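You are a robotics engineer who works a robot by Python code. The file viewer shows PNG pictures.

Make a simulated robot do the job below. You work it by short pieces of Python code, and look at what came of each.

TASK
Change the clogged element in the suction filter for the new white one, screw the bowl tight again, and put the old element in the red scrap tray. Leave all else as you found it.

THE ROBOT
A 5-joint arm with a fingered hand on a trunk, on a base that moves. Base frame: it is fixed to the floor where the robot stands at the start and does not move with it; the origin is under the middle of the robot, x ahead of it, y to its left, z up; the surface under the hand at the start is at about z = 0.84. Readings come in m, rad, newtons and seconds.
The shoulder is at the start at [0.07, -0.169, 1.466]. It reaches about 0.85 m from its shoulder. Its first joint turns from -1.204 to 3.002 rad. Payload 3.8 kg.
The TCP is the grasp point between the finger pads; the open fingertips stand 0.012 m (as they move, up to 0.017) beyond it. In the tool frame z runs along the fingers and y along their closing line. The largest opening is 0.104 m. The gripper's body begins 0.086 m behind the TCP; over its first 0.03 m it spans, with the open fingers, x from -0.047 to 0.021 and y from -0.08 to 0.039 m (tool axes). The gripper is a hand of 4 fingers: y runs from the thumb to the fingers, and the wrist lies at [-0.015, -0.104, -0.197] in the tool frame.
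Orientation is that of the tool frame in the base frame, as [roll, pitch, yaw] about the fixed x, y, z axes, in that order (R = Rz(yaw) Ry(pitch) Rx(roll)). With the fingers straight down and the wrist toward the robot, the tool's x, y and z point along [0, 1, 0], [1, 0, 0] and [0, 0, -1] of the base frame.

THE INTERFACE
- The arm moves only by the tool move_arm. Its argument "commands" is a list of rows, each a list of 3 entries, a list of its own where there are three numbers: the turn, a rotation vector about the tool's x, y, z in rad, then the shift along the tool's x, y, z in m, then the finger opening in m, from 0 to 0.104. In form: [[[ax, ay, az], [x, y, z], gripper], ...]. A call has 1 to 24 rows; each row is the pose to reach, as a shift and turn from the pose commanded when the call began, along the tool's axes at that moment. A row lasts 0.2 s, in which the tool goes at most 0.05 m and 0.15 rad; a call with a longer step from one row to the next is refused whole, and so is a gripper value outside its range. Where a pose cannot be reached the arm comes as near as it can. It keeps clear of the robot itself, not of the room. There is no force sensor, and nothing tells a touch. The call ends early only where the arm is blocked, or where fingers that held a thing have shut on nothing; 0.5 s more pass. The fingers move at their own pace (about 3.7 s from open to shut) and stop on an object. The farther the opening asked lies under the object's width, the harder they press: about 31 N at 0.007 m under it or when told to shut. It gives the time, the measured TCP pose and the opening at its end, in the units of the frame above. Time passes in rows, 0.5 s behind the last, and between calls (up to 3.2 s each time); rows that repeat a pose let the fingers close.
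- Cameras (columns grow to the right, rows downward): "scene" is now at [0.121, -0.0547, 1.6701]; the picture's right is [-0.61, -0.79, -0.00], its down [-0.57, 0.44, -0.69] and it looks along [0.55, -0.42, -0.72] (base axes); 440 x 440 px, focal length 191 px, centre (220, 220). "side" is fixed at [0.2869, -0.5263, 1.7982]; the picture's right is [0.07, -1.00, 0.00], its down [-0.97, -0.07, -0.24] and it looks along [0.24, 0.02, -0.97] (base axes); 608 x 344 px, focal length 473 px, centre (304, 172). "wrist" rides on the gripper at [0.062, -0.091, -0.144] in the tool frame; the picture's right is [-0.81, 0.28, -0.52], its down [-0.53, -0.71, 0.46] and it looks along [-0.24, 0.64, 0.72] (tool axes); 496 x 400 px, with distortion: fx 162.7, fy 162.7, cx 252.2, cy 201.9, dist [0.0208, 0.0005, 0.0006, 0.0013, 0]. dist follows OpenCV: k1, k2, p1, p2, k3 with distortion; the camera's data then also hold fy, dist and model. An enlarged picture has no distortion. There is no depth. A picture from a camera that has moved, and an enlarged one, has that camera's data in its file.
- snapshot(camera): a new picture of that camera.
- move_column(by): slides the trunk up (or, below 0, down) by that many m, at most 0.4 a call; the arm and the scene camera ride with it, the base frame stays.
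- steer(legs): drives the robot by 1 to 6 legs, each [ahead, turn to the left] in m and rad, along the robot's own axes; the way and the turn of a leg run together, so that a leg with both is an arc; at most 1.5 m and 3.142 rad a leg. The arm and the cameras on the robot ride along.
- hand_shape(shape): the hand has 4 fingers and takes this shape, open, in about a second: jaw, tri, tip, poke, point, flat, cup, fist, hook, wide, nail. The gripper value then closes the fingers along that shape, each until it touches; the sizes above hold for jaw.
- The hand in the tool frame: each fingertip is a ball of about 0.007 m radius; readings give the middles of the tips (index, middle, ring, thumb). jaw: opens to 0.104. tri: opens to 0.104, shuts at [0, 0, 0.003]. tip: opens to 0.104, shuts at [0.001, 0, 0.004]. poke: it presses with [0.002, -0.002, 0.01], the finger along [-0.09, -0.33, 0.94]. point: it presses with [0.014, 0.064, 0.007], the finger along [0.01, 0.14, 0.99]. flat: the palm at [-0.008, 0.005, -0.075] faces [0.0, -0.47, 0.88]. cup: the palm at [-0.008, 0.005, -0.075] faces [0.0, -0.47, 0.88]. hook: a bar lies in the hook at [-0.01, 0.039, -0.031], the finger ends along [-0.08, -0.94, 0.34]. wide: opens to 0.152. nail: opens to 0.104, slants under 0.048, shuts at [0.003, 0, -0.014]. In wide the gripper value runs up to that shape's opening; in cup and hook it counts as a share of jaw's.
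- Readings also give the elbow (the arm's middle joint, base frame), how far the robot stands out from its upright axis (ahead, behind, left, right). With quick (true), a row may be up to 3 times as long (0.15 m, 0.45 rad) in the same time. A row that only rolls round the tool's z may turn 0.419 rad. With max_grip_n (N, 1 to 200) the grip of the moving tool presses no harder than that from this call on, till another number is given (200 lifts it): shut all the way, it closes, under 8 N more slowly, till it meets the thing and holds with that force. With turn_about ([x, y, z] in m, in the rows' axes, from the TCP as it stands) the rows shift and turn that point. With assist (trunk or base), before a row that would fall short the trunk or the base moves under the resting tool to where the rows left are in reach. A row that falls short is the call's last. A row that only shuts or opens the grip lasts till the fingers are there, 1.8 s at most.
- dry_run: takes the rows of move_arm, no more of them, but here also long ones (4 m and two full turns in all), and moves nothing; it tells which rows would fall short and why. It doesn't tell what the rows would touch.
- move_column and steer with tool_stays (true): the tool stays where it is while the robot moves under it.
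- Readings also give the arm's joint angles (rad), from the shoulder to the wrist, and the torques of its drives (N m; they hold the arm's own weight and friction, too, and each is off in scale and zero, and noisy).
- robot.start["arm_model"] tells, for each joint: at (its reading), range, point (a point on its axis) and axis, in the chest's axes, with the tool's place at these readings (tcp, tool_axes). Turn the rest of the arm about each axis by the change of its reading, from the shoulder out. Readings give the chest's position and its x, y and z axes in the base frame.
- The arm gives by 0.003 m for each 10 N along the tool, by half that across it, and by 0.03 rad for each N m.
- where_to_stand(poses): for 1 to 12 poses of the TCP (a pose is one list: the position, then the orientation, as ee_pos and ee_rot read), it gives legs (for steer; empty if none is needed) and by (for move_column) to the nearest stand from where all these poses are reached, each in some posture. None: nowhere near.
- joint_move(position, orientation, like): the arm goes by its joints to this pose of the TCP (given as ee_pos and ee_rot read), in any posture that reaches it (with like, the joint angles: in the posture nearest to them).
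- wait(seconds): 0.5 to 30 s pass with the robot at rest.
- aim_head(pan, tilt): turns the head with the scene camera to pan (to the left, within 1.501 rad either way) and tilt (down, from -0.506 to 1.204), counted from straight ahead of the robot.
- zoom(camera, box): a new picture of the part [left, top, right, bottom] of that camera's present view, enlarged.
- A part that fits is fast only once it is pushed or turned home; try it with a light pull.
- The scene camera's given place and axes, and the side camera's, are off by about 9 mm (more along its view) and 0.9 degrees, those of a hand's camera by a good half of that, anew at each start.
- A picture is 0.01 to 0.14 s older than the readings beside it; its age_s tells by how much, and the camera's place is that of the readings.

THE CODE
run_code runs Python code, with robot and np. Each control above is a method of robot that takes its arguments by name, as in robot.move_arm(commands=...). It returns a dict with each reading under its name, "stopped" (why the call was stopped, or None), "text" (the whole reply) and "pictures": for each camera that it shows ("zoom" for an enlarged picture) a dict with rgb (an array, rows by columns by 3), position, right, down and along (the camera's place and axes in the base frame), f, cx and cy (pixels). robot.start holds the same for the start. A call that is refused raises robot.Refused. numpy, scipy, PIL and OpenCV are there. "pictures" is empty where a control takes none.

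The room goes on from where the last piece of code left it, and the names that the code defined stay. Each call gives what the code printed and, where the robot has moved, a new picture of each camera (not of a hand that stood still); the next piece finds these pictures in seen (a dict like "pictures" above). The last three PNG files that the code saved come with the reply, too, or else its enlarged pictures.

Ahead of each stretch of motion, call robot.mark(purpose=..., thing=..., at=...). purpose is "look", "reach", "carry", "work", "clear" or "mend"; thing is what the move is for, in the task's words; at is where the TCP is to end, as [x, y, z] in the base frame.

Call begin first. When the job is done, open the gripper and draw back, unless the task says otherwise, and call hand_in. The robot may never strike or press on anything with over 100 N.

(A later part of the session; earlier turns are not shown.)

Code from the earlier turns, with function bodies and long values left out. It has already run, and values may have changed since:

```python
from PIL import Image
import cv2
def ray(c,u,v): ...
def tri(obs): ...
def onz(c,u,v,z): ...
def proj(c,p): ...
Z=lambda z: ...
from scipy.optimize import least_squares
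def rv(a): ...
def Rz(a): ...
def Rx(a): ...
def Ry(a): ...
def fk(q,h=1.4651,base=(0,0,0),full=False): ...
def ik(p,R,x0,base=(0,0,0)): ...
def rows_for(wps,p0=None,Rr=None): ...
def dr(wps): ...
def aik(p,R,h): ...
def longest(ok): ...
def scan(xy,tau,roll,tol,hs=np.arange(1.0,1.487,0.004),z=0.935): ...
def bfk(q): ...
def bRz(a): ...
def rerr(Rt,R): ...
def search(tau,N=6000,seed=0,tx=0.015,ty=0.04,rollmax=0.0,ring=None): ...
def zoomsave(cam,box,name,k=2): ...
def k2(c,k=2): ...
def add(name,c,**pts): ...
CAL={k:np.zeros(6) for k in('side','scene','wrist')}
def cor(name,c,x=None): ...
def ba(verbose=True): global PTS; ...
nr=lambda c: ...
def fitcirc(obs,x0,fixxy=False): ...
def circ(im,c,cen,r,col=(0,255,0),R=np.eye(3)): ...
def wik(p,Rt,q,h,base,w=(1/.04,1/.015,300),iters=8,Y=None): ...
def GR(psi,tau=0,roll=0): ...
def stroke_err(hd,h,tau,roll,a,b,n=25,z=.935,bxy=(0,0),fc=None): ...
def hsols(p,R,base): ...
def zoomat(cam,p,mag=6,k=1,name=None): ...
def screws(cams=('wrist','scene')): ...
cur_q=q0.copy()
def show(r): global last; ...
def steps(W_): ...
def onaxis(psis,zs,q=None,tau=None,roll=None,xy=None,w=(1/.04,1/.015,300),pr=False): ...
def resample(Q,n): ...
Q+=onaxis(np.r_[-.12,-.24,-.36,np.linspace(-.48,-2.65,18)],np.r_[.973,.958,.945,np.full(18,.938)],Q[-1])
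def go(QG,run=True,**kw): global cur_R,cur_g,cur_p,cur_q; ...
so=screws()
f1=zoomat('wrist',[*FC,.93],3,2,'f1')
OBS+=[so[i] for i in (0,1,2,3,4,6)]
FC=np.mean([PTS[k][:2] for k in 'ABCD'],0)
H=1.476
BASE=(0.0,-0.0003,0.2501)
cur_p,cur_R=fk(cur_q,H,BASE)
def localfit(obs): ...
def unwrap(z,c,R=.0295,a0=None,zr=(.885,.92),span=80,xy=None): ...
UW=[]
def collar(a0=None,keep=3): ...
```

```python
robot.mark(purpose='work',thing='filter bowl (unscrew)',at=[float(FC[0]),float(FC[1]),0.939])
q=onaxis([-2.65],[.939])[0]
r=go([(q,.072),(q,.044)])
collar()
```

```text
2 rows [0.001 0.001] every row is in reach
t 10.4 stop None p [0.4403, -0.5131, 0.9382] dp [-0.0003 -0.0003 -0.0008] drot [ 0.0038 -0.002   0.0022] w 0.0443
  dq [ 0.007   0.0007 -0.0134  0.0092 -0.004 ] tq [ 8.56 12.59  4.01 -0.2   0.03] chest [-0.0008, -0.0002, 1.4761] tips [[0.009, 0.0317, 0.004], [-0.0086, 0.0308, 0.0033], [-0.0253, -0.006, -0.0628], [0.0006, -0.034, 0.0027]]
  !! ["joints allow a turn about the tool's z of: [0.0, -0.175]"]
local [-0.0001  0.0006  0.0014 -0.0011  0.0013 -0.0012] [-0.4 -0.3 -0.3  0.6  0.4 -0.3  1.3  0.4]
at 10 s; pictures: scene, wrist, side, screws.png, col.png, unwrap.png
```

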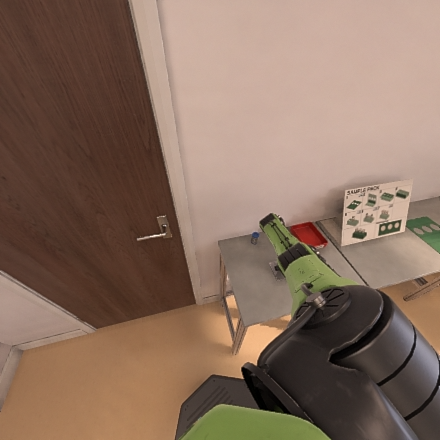

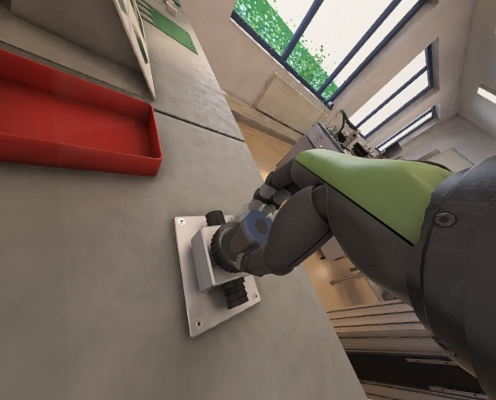

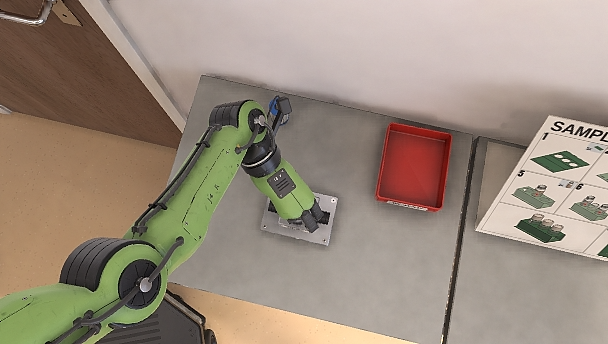

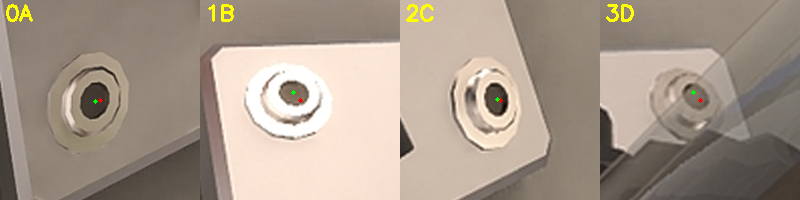

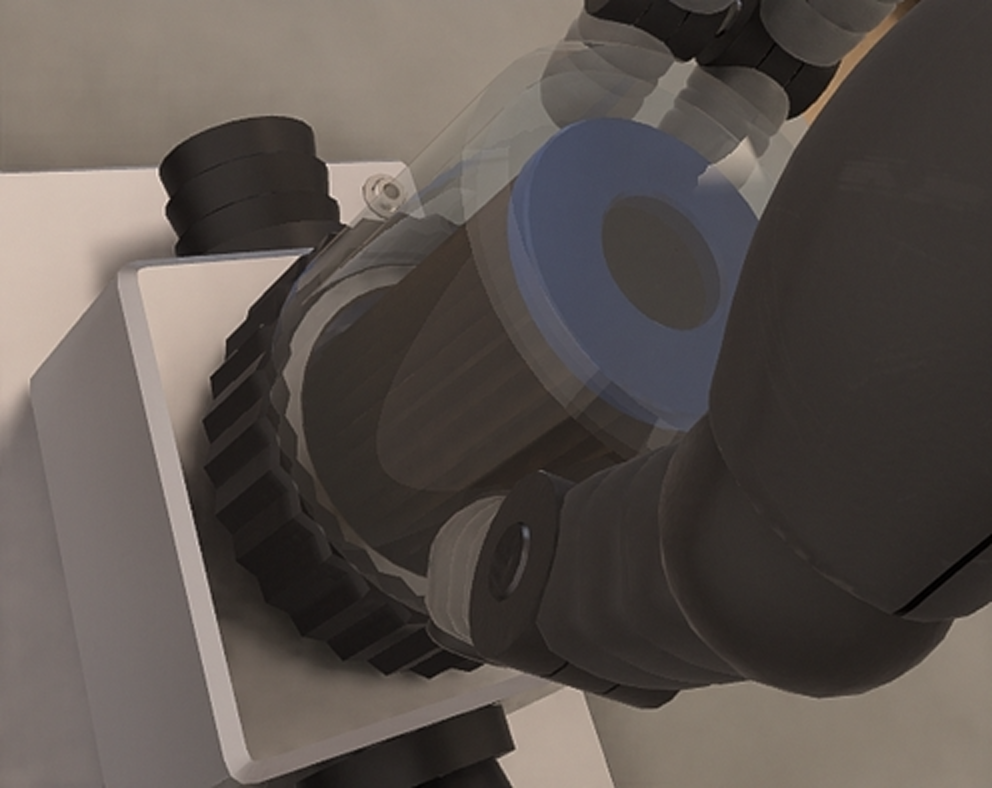

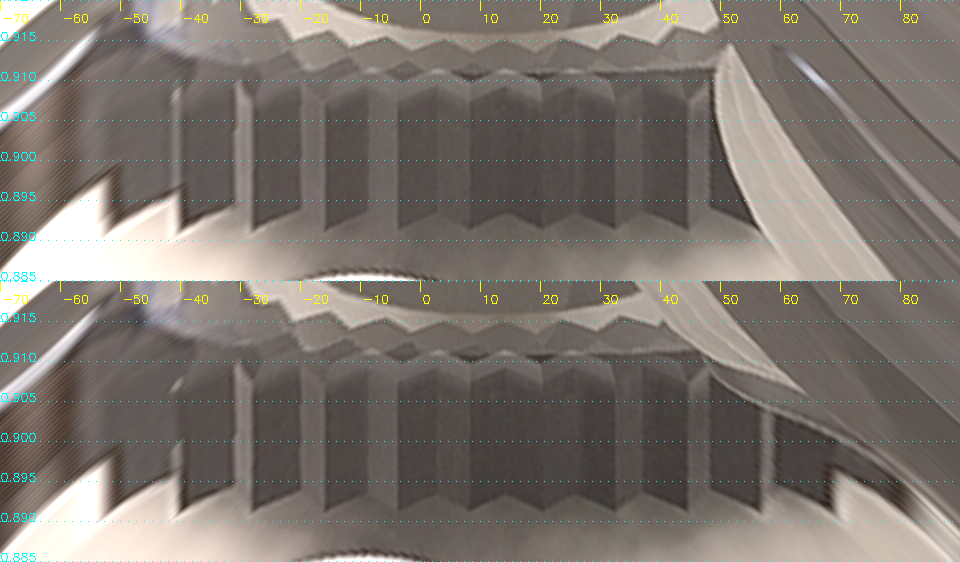

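```python
ps=np.r_[-2.62,-2.56,-2.47,np.linspace(-2.35,-.45,15)]
Q=onaxis(ps,.939+(ps+2.65)/2.2*.001)
r=go([(q,.035) for q in Q])
collar()
```

```text
18 rows [0.    0.137] every row is in reach
t 14.4 stop None p [0.4406, -0.5128, 0.9397] dp [ 0.      0.     -0.0003] drot [ 0.0054  0.0036 -0.0033] w 0.0418
  dq [-0.0075  0.0057  0.0104 -0.0064  0.0113] tq [-2.5  11.33  1.4   0.32  0.02] chest [0.0022, -0.0016, 1.4764] tips [[0.0088, 0.031, 0.004], [-0.0086, 0.0308, 0.0033], [-0.0251, -0.0037, -0.0662], [0.0002, -0.0333, 0.0029]]
  !! ["joints allow a turn about the tool's z of: [0.0, 0.0]"]
local [ 0.0001  0.0002  0.0005 -0.0006  0.0045 -0.0002] [ 0.9  1.   3.9 13.7 -0.6 -0.1 -0.1 -0.5]
at 14 s; pictures: scene, wrist, side, screws.png, col.png, unwrap.png
```

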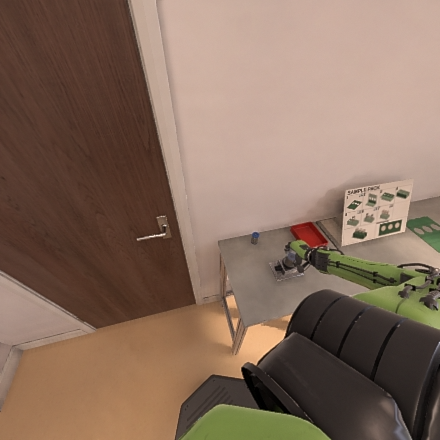

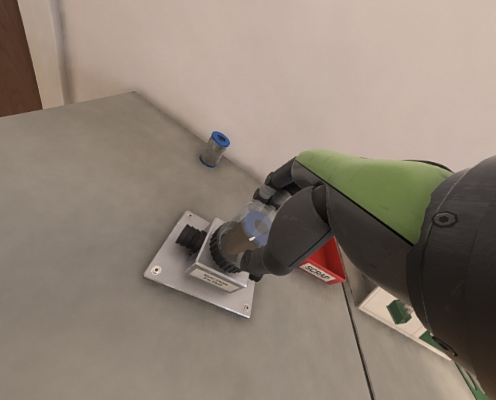

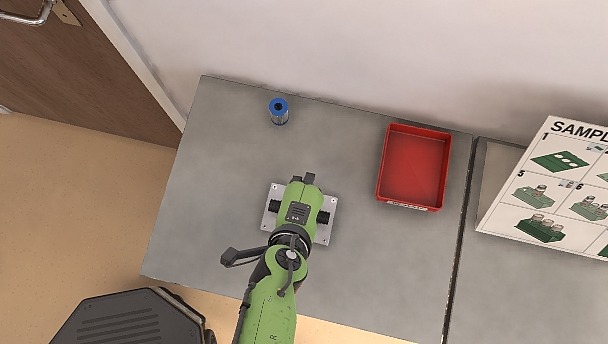

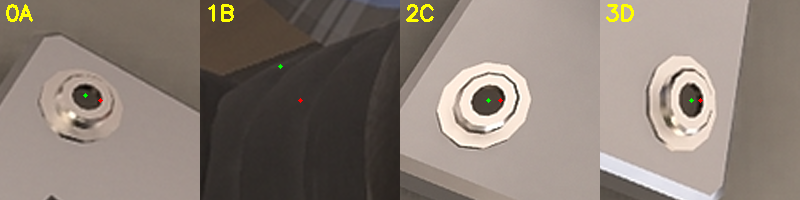

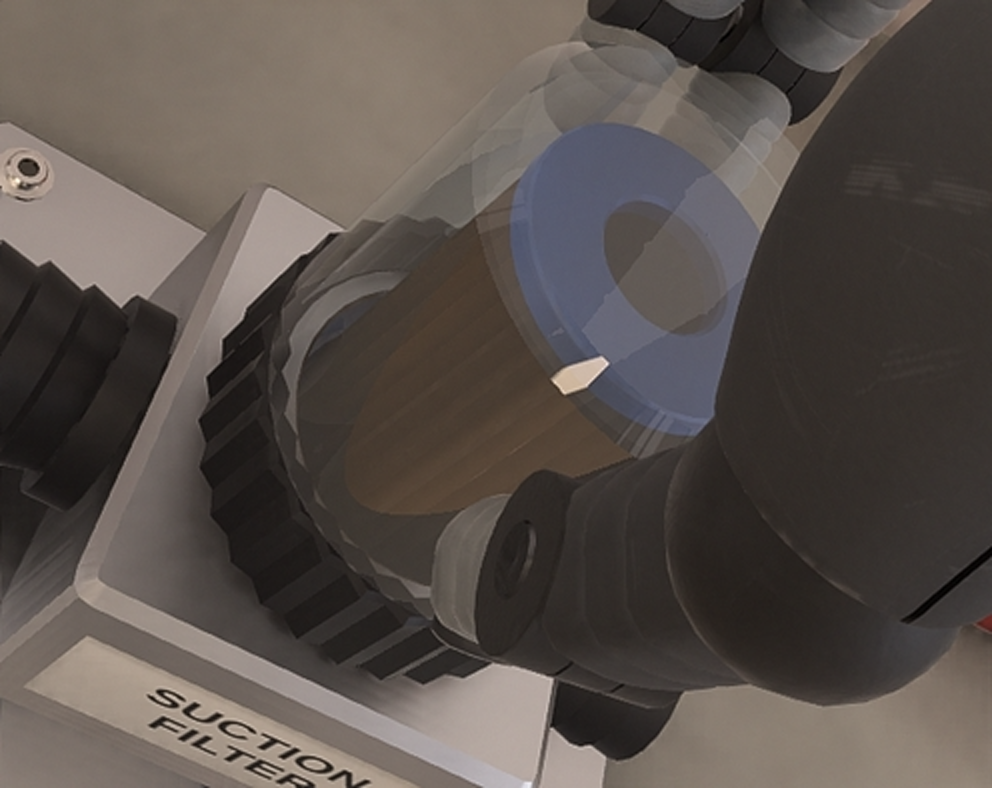

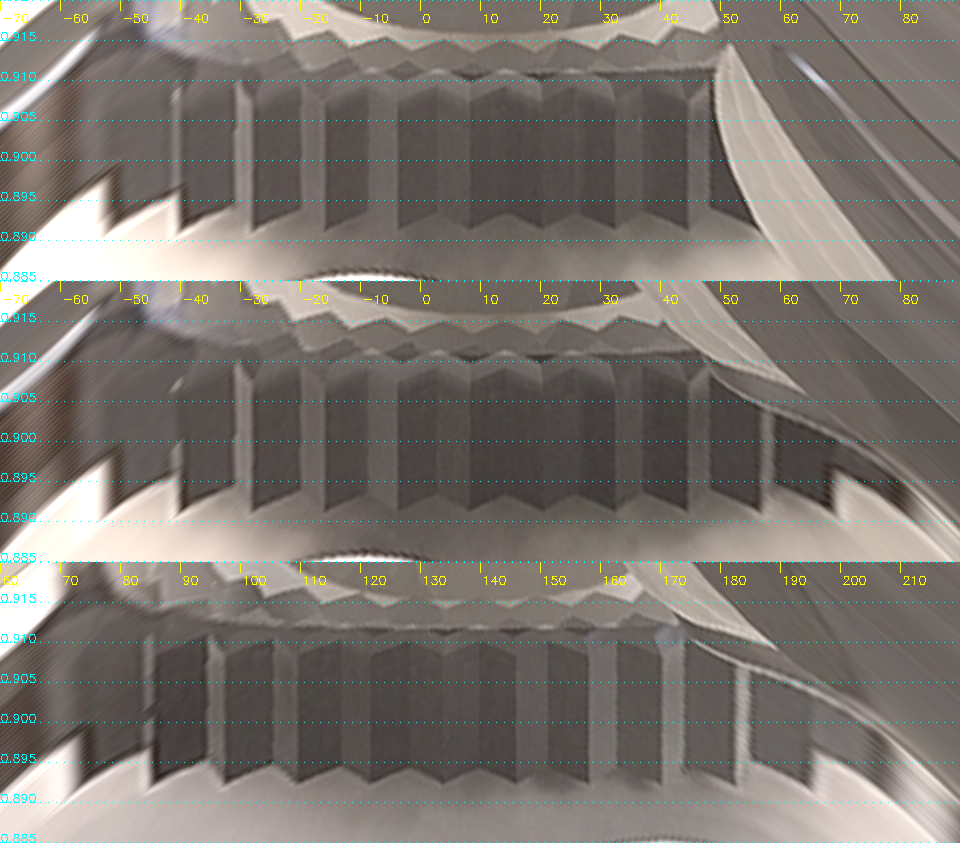

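```python
ps=np.linspace(-.45,-2.65,17)[1:]
Q=onaxis(ps,.940)
r=go([(cur_q,.07)]+[(q,.07) for q in Q])
collar()
```

```text
17 rows [0.    0.139] every row is in reach
t 19.1 stop None p [0.4395, -0.5132, 0.9391] dp [-0.0011 -0.0004 -0.0009] drot [ 0.0001 -0.0005  0.0012] w 0.0709
  dq [-0.003  -0.0002  0.0018  0.0017 -0.0001] tq [ 9.3  12.53  3.78 -0.25 -0.08] chest [0.0, -0.0, 1.4759] tips [[0.0082, 0.0417, 0.0034], [-0.0094, 0.042, 0.0046], [-0.0249, -0.0063, -0.0562], [0.0006, -0.0435, 0.003]]
  !! ["joints allow a turn about the tool's z of: [0.0, 0.0]"]
local [-0.      0.0001  0.0001  0.0002  0.0009 -0.0011] [-0.2 -0.1 -0.3  1.1  0.2 -0.2  0.6 -0.2]
at 19 s; pictures: scene, wrist, side, screws.png, col.png, unwrap.png
```

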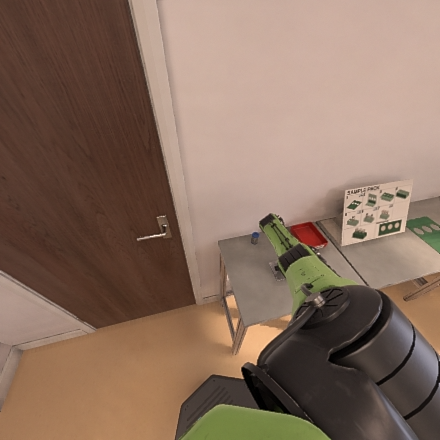

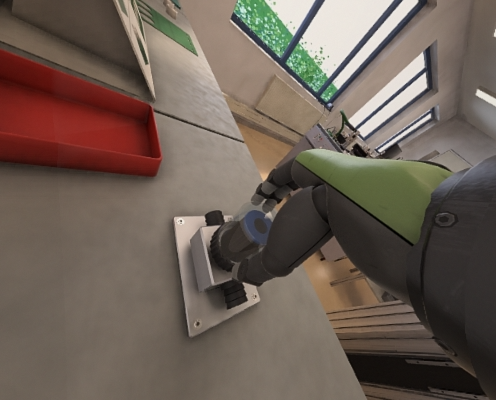

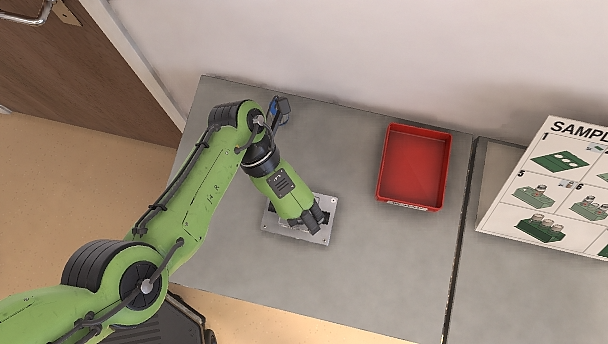

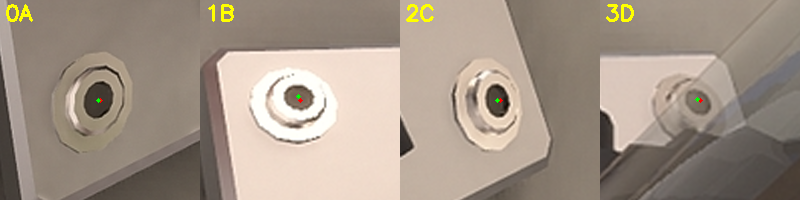

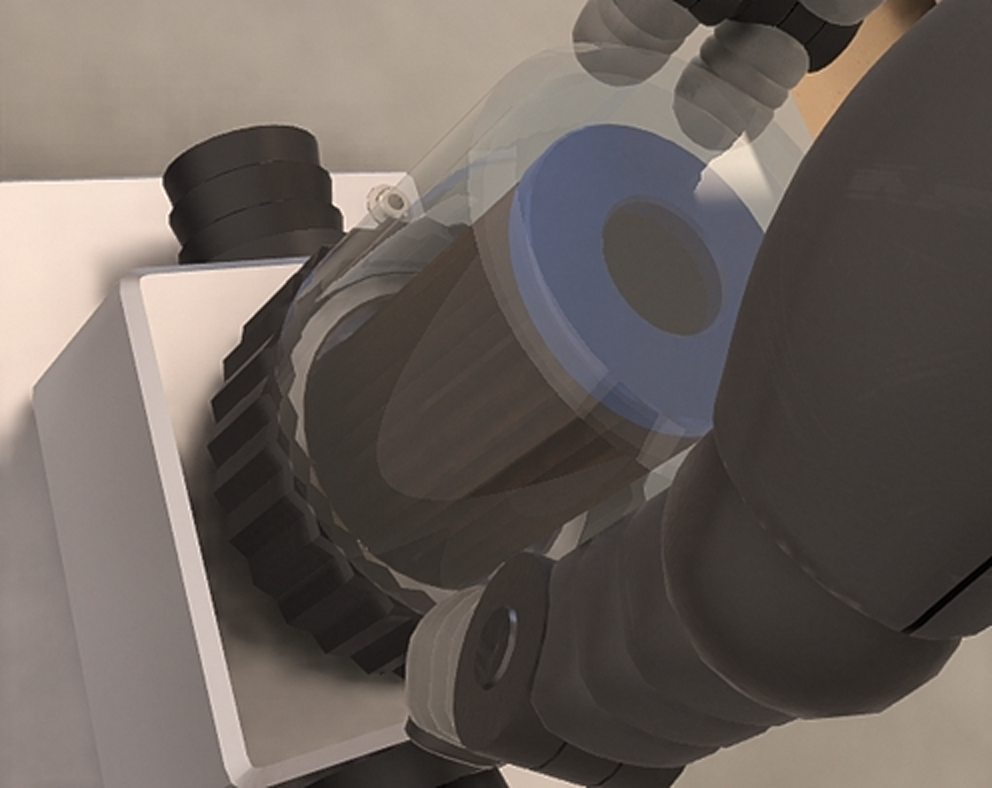

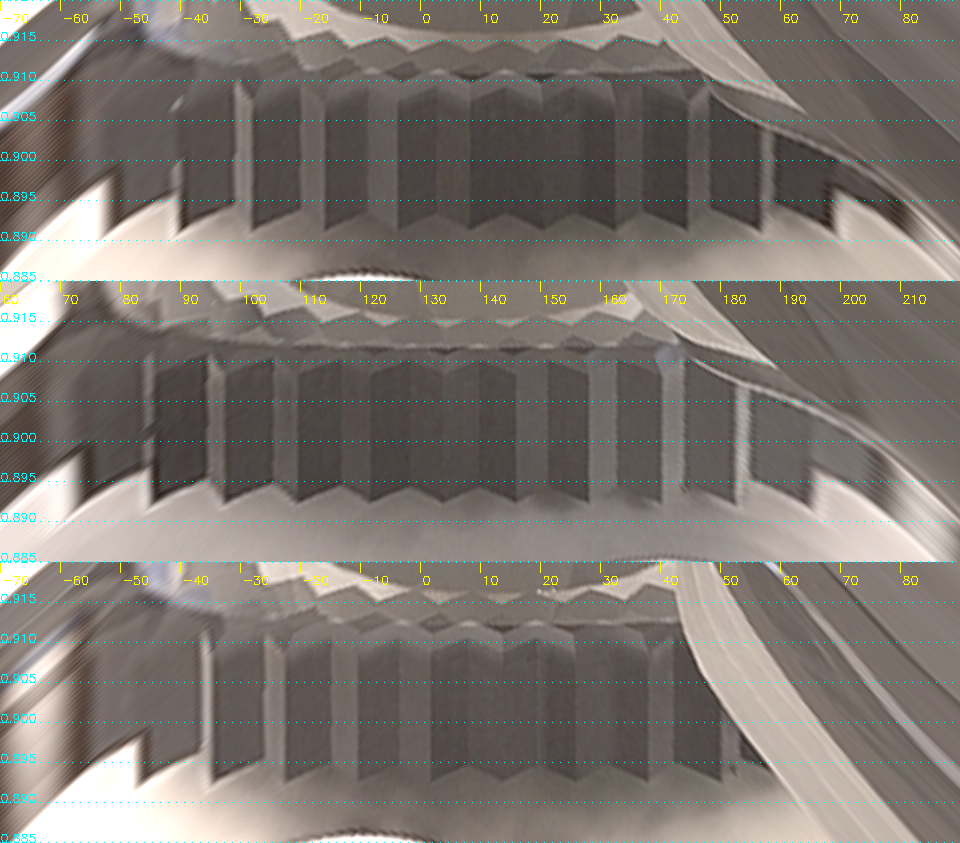

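```python
def unscrew(z0,extra=.0025):
    robot.mark(purpose='work',thing='filter bowl (unscrew)',at=[float(FC[0]),float(FC[1]),z0+.0014+extra])
    ps=np.r_[-2.58,np.linspace(-2.46,-.45,16)];f=(ps+2.65)/2.2
    Q=onaxis(ps,z0+f*.0014+extra*np.clip((f-.8)/.2,0,1))
    return go([(cur_q,.04)]+[(q,.04) for q in Q])
r=unscrew(.940);collar()
```

```text
18 rows [0.001 0.135] every row is in reach
t 23.8 stop None p [0.4403, -0.5122, 0.941] dp [-0.0003  0.0006 -0.0029] drot [0.0042 0.0042 0.0035] w 0.0453
  dq [-0.0023 -0.0054 -0.0008  0.0067 -0.0059] tq [ 0.14 14.03  0.42 -0.18 -0.09] chest [0.0024, -0.0012, 1.4753] tips [[0.0092, 0.0314, 0.0031], [-0.0092, 0.032, 0.0039], [-0.0259, -0.004, -0.0659], [0.001, -0.0329, 0.0031]]
  !! ["joints allow a turn about the tool's z of: [0.0, 0.0]"]
local [-0.0005 -0.0004 -0.0008  0.0006 -0.0004  0.0005] [ 0.5 -0.   6.5 17.8 -0.7  0.1  0.  -0.3]
at 24 s; pictures: scene, wrist, side, screws.png, col.png, unwrap.png
```

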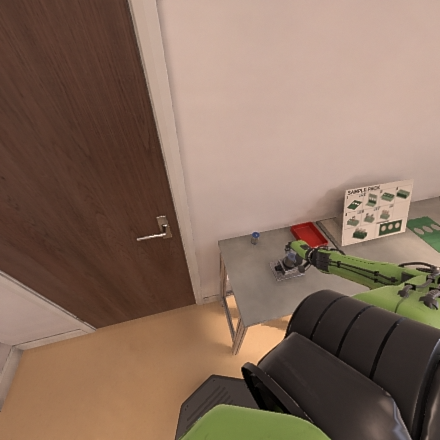

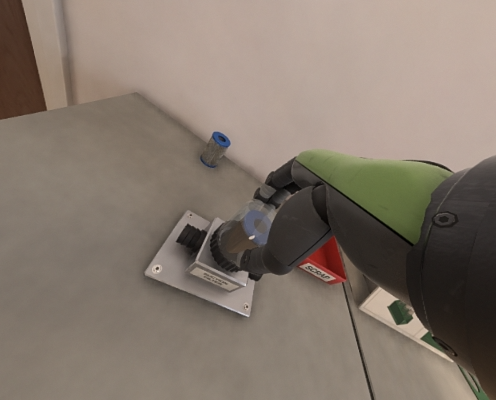

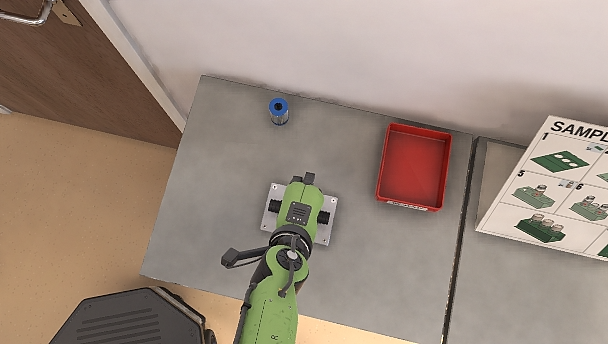

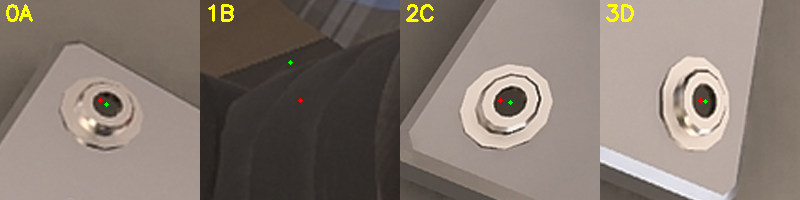

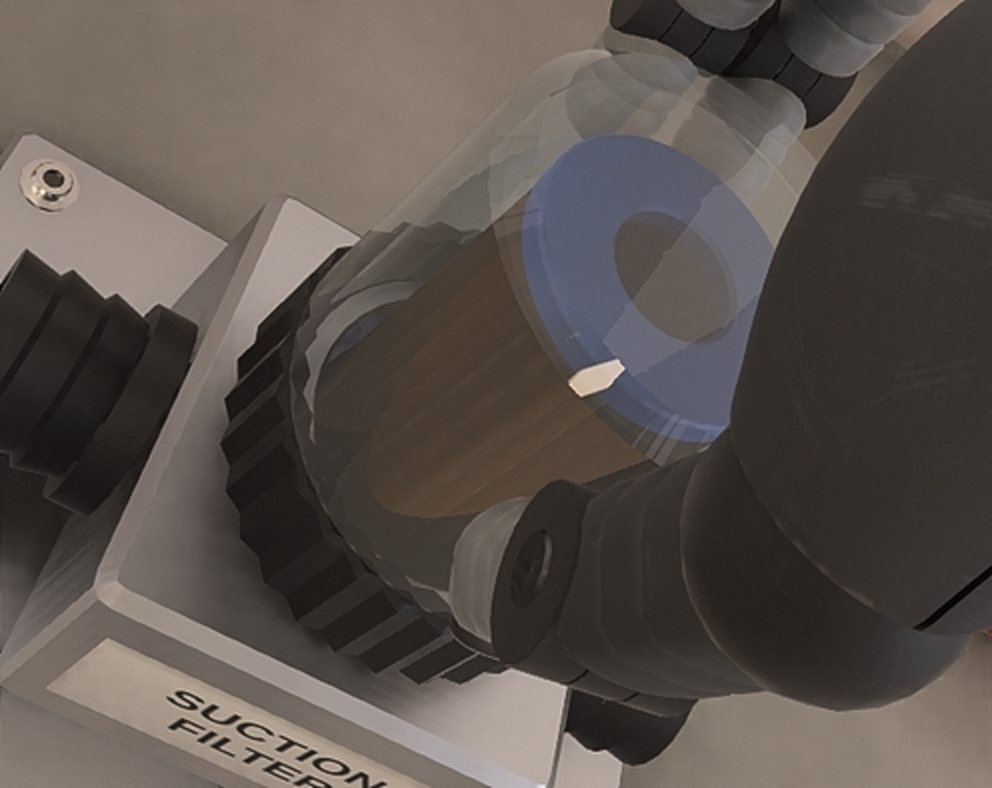

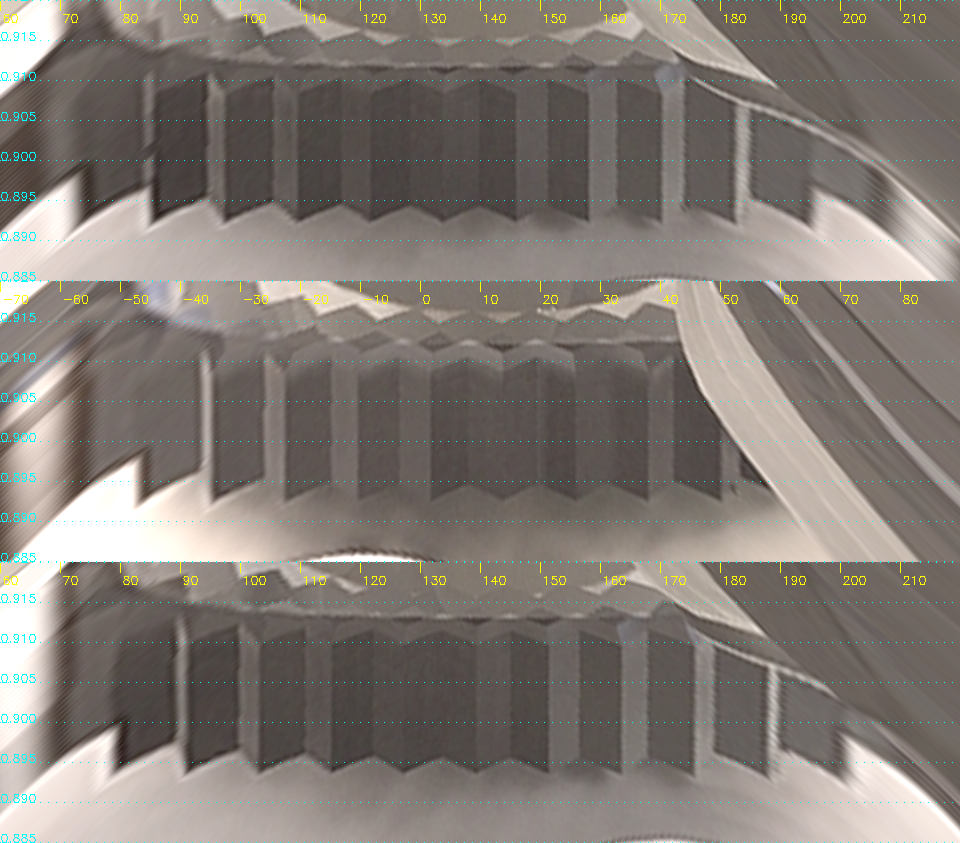

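```python
def back(z):
    Q=onaxis(np.linspace(-.45,-2.65,17)[1:],z)
    return go([(cur_q,.068)]+[(q,.068) for q in Q])
back(.9412);r=unscrew(.9412);collar()
```

```text
17 rows [0.003 0.138] every row is in reach
t 28.5 stop None p [0.4415, -0.5122, 0.9403] dp [ 0.0009  0.0006 -0.0009] drot [0.0057 0.0022 0.0032] w 0.0676
  dq [ 0.0021 -0.0012 -0.0036  0.0022 -0.0048] tq [ 8.62 12.4   3.86 -0.52 -0.02] chest [0.0007, -0.0005, 1.4754] tips [[0.0096, 0.0406, 0.0036], [-0.0092, 0.0413, 0.0038], [-0.0244, -0.0068, -0.0551], [0.0003, -0.0416, 0.0029]]
  !! ["joints allow a turn about the tool's z of: [0.0, -0.175]"]
18 rows [0.001 0.135] every row is in reach
t 33.2 stop None p [0.4389, -0.513, 0.942] dp [-0.0017 -0.0002 -0.0031] drot [0.0062 0.0052 0.0064] w 0.0449
  dq [-0.0052 -0.0001  0.0008  0.0085 -0.0004] tq [ 0.18 15.92  0.47  0.19 -0.04] chest [0.0031, 0.0, 1.4755] tips [[0.0093, 0.0321, 0.0032], [-0.0087, 0.0319, 0.0037], [-0.0251, -0.0034, -0.066], [0.002, -0.0325, 0.0024]]
  !! ["joints allow a turn about the tool's z of: [0.0, 0.0]"]
local [-0.      0.0002 -0.0001  0.0004  0.0003 -0.0005] [ 0.6  0.   4.4 16.5 -0.4  0.4 -0.1 -1.8]
at 33 s; pictures: scene, wrist, side, screws.png, col.png, unwrap.png
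```

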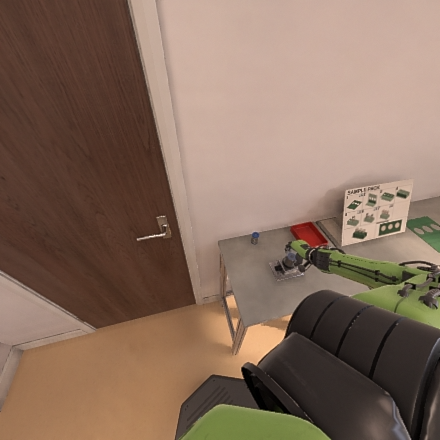

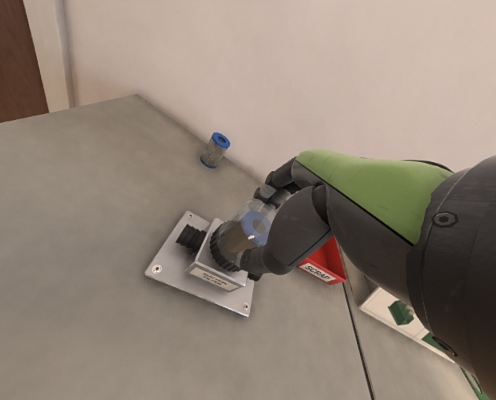

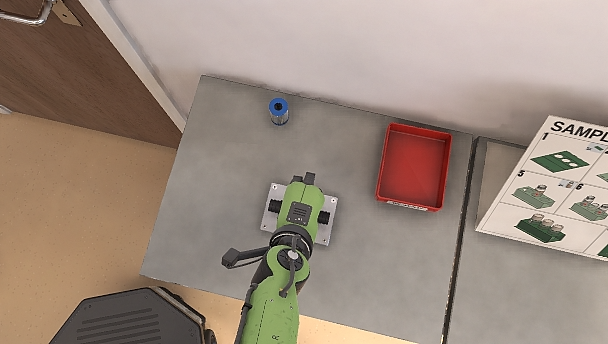

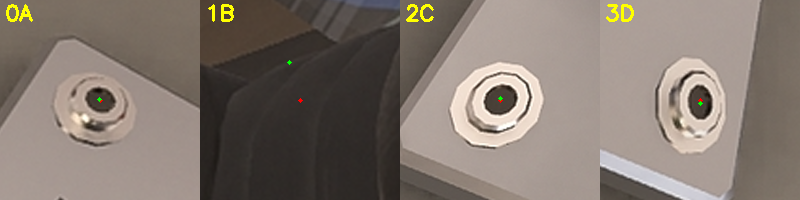

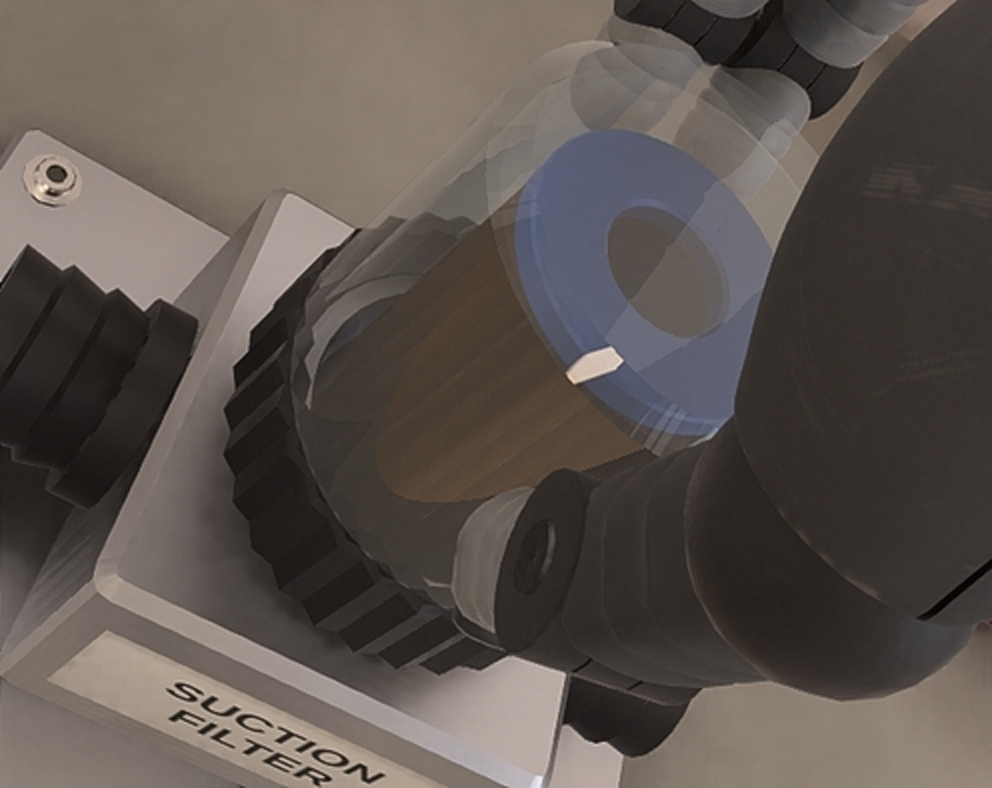

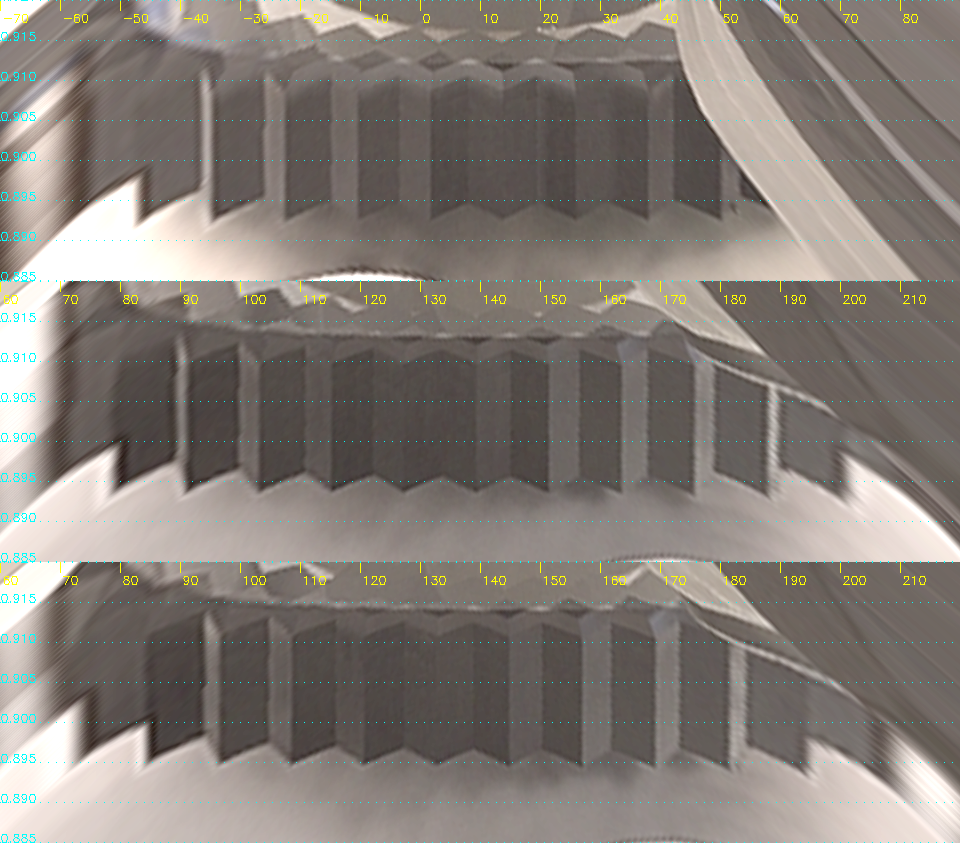

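```python
back(.9422);r=unscrew(.9422);collar()
```

```text
17 rows [0.003 0.138] every row is in reach
t 37.9 stop None p [0.4414, -0.5127, 0.9416] dp [ 0.0008  0.0001 -0.0006] drot [ 0.0011 -0.0012  0.0023] w 0.0702
  dq [ 0.0001 -0.0001 -0.0013  0.0018 -0.0009] tq [ 8.36 12.17  3.71 -0.44 -0.02] chest [0.0002, -0.0001, 1.4758] tips [[0.0089, 0.0406, 0.0036], [-0.0077, 0.0417, 0.0053], [-0.0246, -0.0069, -0.0559], [-0.0004, -0.0429, 0.0031]]
  !! ["joints allow a turn about the tool's z of: [0.0, -0.175]"]
18 rows [0.001 0.135] every row is in reach
t 42.6 stop None p [0.4395, -0.5126, 0.9437] dp [-0.0011  0.0002 -0.0024] drot [0.0023 0.0047 0.0064] w 0.0448
  dq [-0.001  -0.0029 -0.      0.0043 -0.0075] tq [ 0.71 13.47  1.28  0.48  0.02] chest [0.0021, -0.0008, 1.4755] tips [[0.0085, 0.031, 0.0041], [-0.0086, 0.0321, 0.0049], [-0.0248, -0.0037, -0.0663], [0.0003, -0.0332, 0.0023]]
  !! ["joints allow a turn about the tool's z of: [0.0, 0.0]"]
local [ 0.0002  0.0001 -0.0002  0.0005  0.0009 -0.0009] [ 0.7  0.1  2.5 16.6 -0.8  0.3 -0.1 -0.8]
at 43 s; pictures: scene, wrist, side, screws.png, col.png, unwrap.png
```

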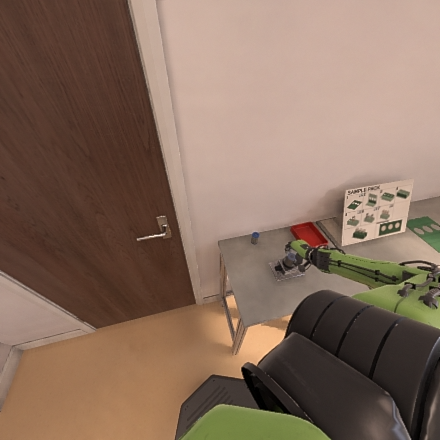

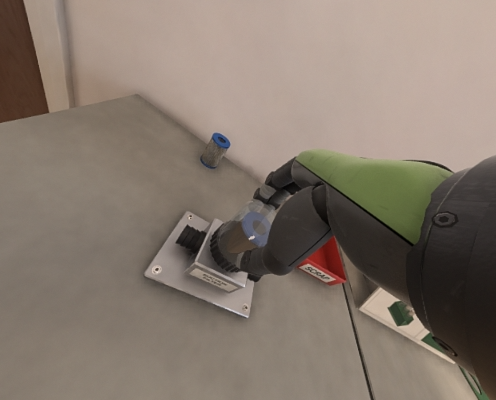

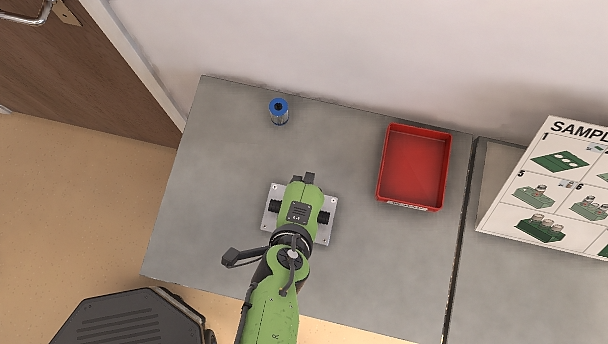

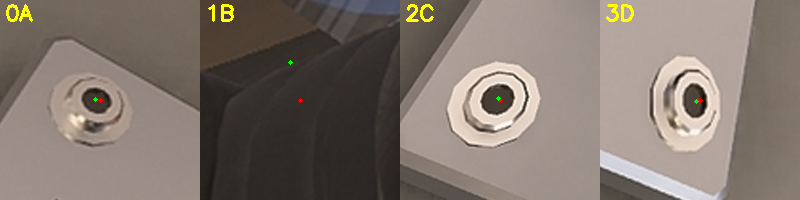

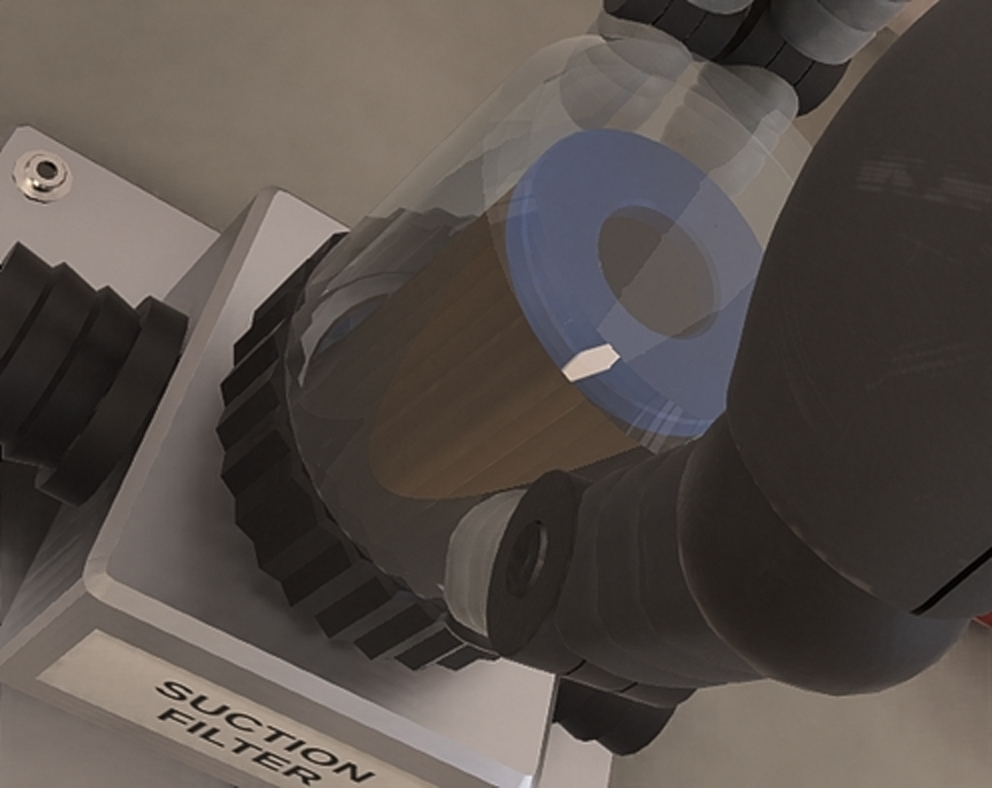

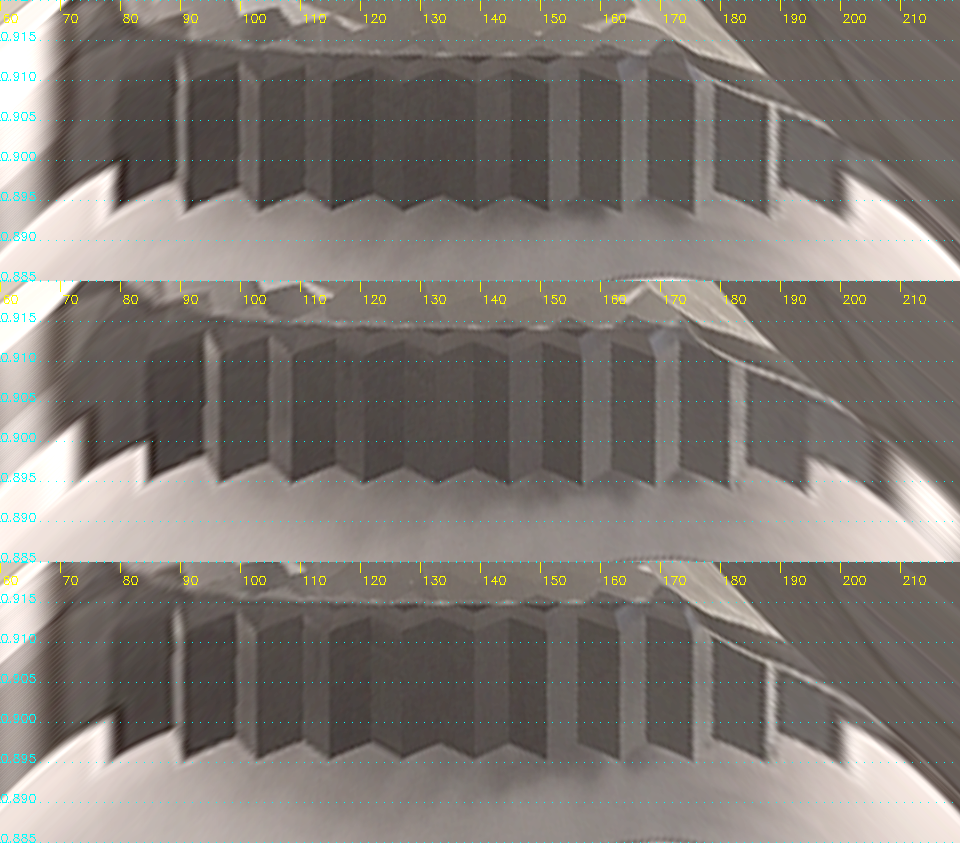

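```python
back(.943);r=unscrew(.943);collar()
```

```text
17 rows [0.003 0.138] every row is in reach
t 47.4 stop None p [0.4396, -0.5126, 0.9432] dp [-0.001   0.0002  0.0002] drot [0.0018 0.0034 0.0003] w 0.0667
  dq [ 0.0001 -0.0008 -0.0015 -0.0006 -0.0033] tq [ 8.23 12.18  4.07 -0.52 -0.06] chest [-0.0008, 0.0004, 1.4756] tips [[0.0085, 0.0405, 0.0038], [-0.0089, 0.0401, 0.0039], [-0.0247, -0.0066, -0.055], [-0.0005, -0.0418, 0.0039]]
  !! ["joints allow a turn about the tool's z of: [0.0, -0.175]"]
18 rows [0.001 0.135] every row is in reach
t 51.8 stop None p [0.4403, -0.5139, 0.9441] dp [-0.0003 -0.0011 -0.0028] drot [0.0077 0.0034 0.0054] w 0.0447
  dq [-0.0036 -0.0018 -0.0013  0.0061 -0.0002] tq [ 1.65 16.3   1.44  0.21  0.03] chest [0.0025, -0.0024, 1.4749] tips [[0.009, 0.0325, 0.0033], [-0.0089, 0.032, 0.004], [-0.0242, -0.0042, -0.0662], [-0.0006, -0.0331, 0.0029]]
  !! ["joints allow a turn about the tool's z of: [0.0, 0.0]"]
local [ 0.0001  0.0007 -0.0002 -0.0007 -0.     -0.0014] [  0.5   0.1 -14.7   7.8  -0.5   0.3   0.2  -0.4]
at 52 s; pictures: scene, wrist, side, screws.png, col.png, unwrap.png
```

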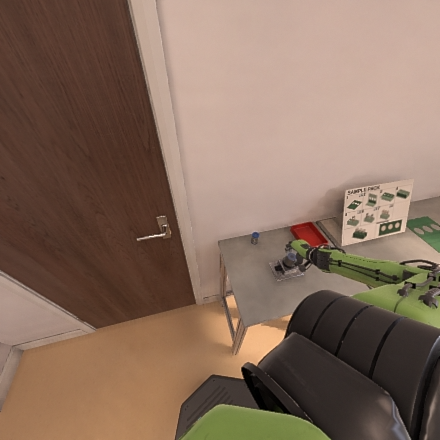

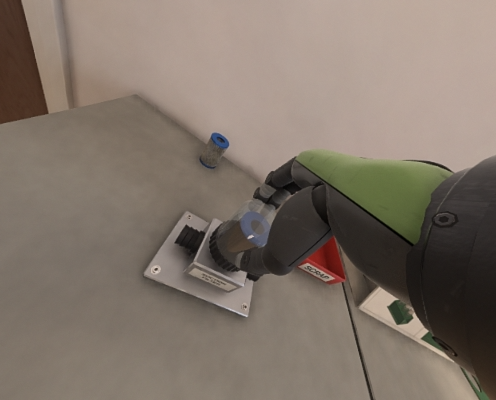

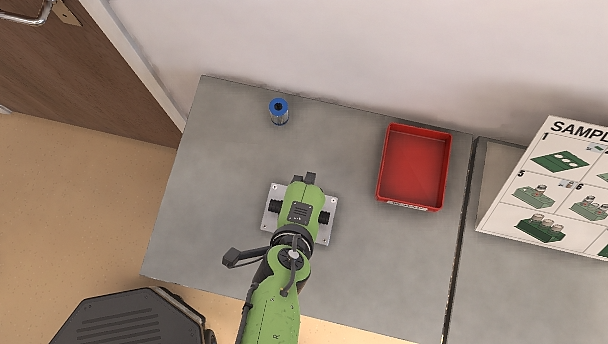

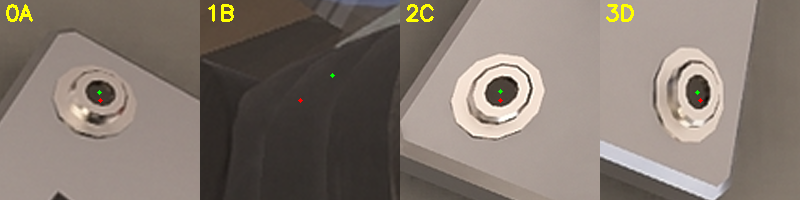

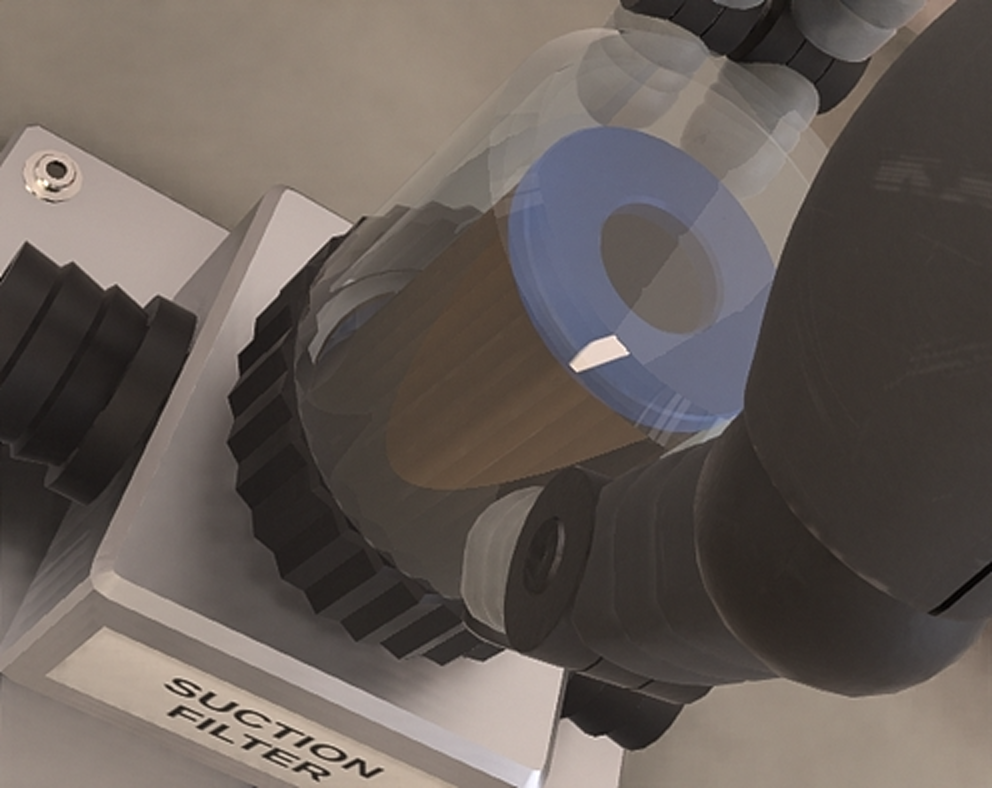

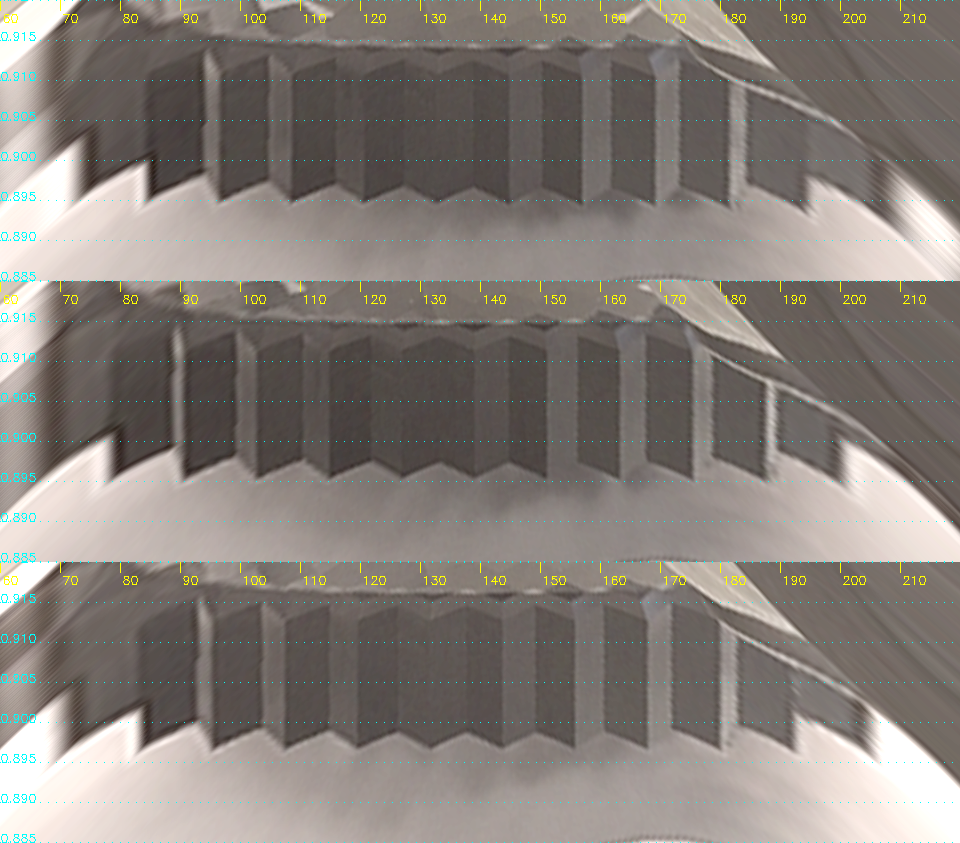

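```python
back(.944);r=unscrew(.944);collar()
```

```text
17 rows [0.003 0.138] every row is in reach
t 56.5 stop None p [0.4414, -0.5119, 0.9432] dp [ 0.0008  0.0009 -0.0008] drot [0.003  0.0026 0.0003] w 0.069
  dq [ 0.0041  0.0003 -0.0063 -0.0011 -0.0014] tq [ 8.25 12.7   4.03 -0.54 -0.01] chest [0.0012, 0.0003, 1.4755] tips [[0.0078, 0.0402, 0.0038], [-0.0083, 0.0414, 0.0044], [-0.0249, -0.0069, -0.0569], [-0.0002, -0.042, 0.003]]
  !! ["joints allow a turn about the tool's z of: [0.0, -0.175]"]
18 rows [0.001 0.134] every row is in reach
t 61.4 stop None p [0.4393, -0.5134, 0.9437] dp [-0.0013 -0.0006 -0.0042] drot [0.0054 0.0055 0.0023] w 0.0443
  dq [-0.0023 -0.0037  0.0019  0.0019 -0.0023] tq [ 1.55 13.92  2.35  0.9   0.07] chest [0.0026, -0.0033, 1.4764] tips [[0.0093, 0.0307, 0.0043], [-0.0087, 0.0317, 0.0041], [-0.0253, -0.0039, -0.0656], [0.0006, -0.0343, 0.0036]]
  !! ["joints allow a turn about the tool's z of: [0.0, 0.0]"]
local [-0.0003  0.0001  0.0012 -0.0002  0.0003  0.0003] [ 0.1  0.7  2.9 17.9 -0.2 -0.2 -0.2 -0.3]
at 61 s; pictures: scene, wrist, side, screws.png, col.png, unwrap.png
```

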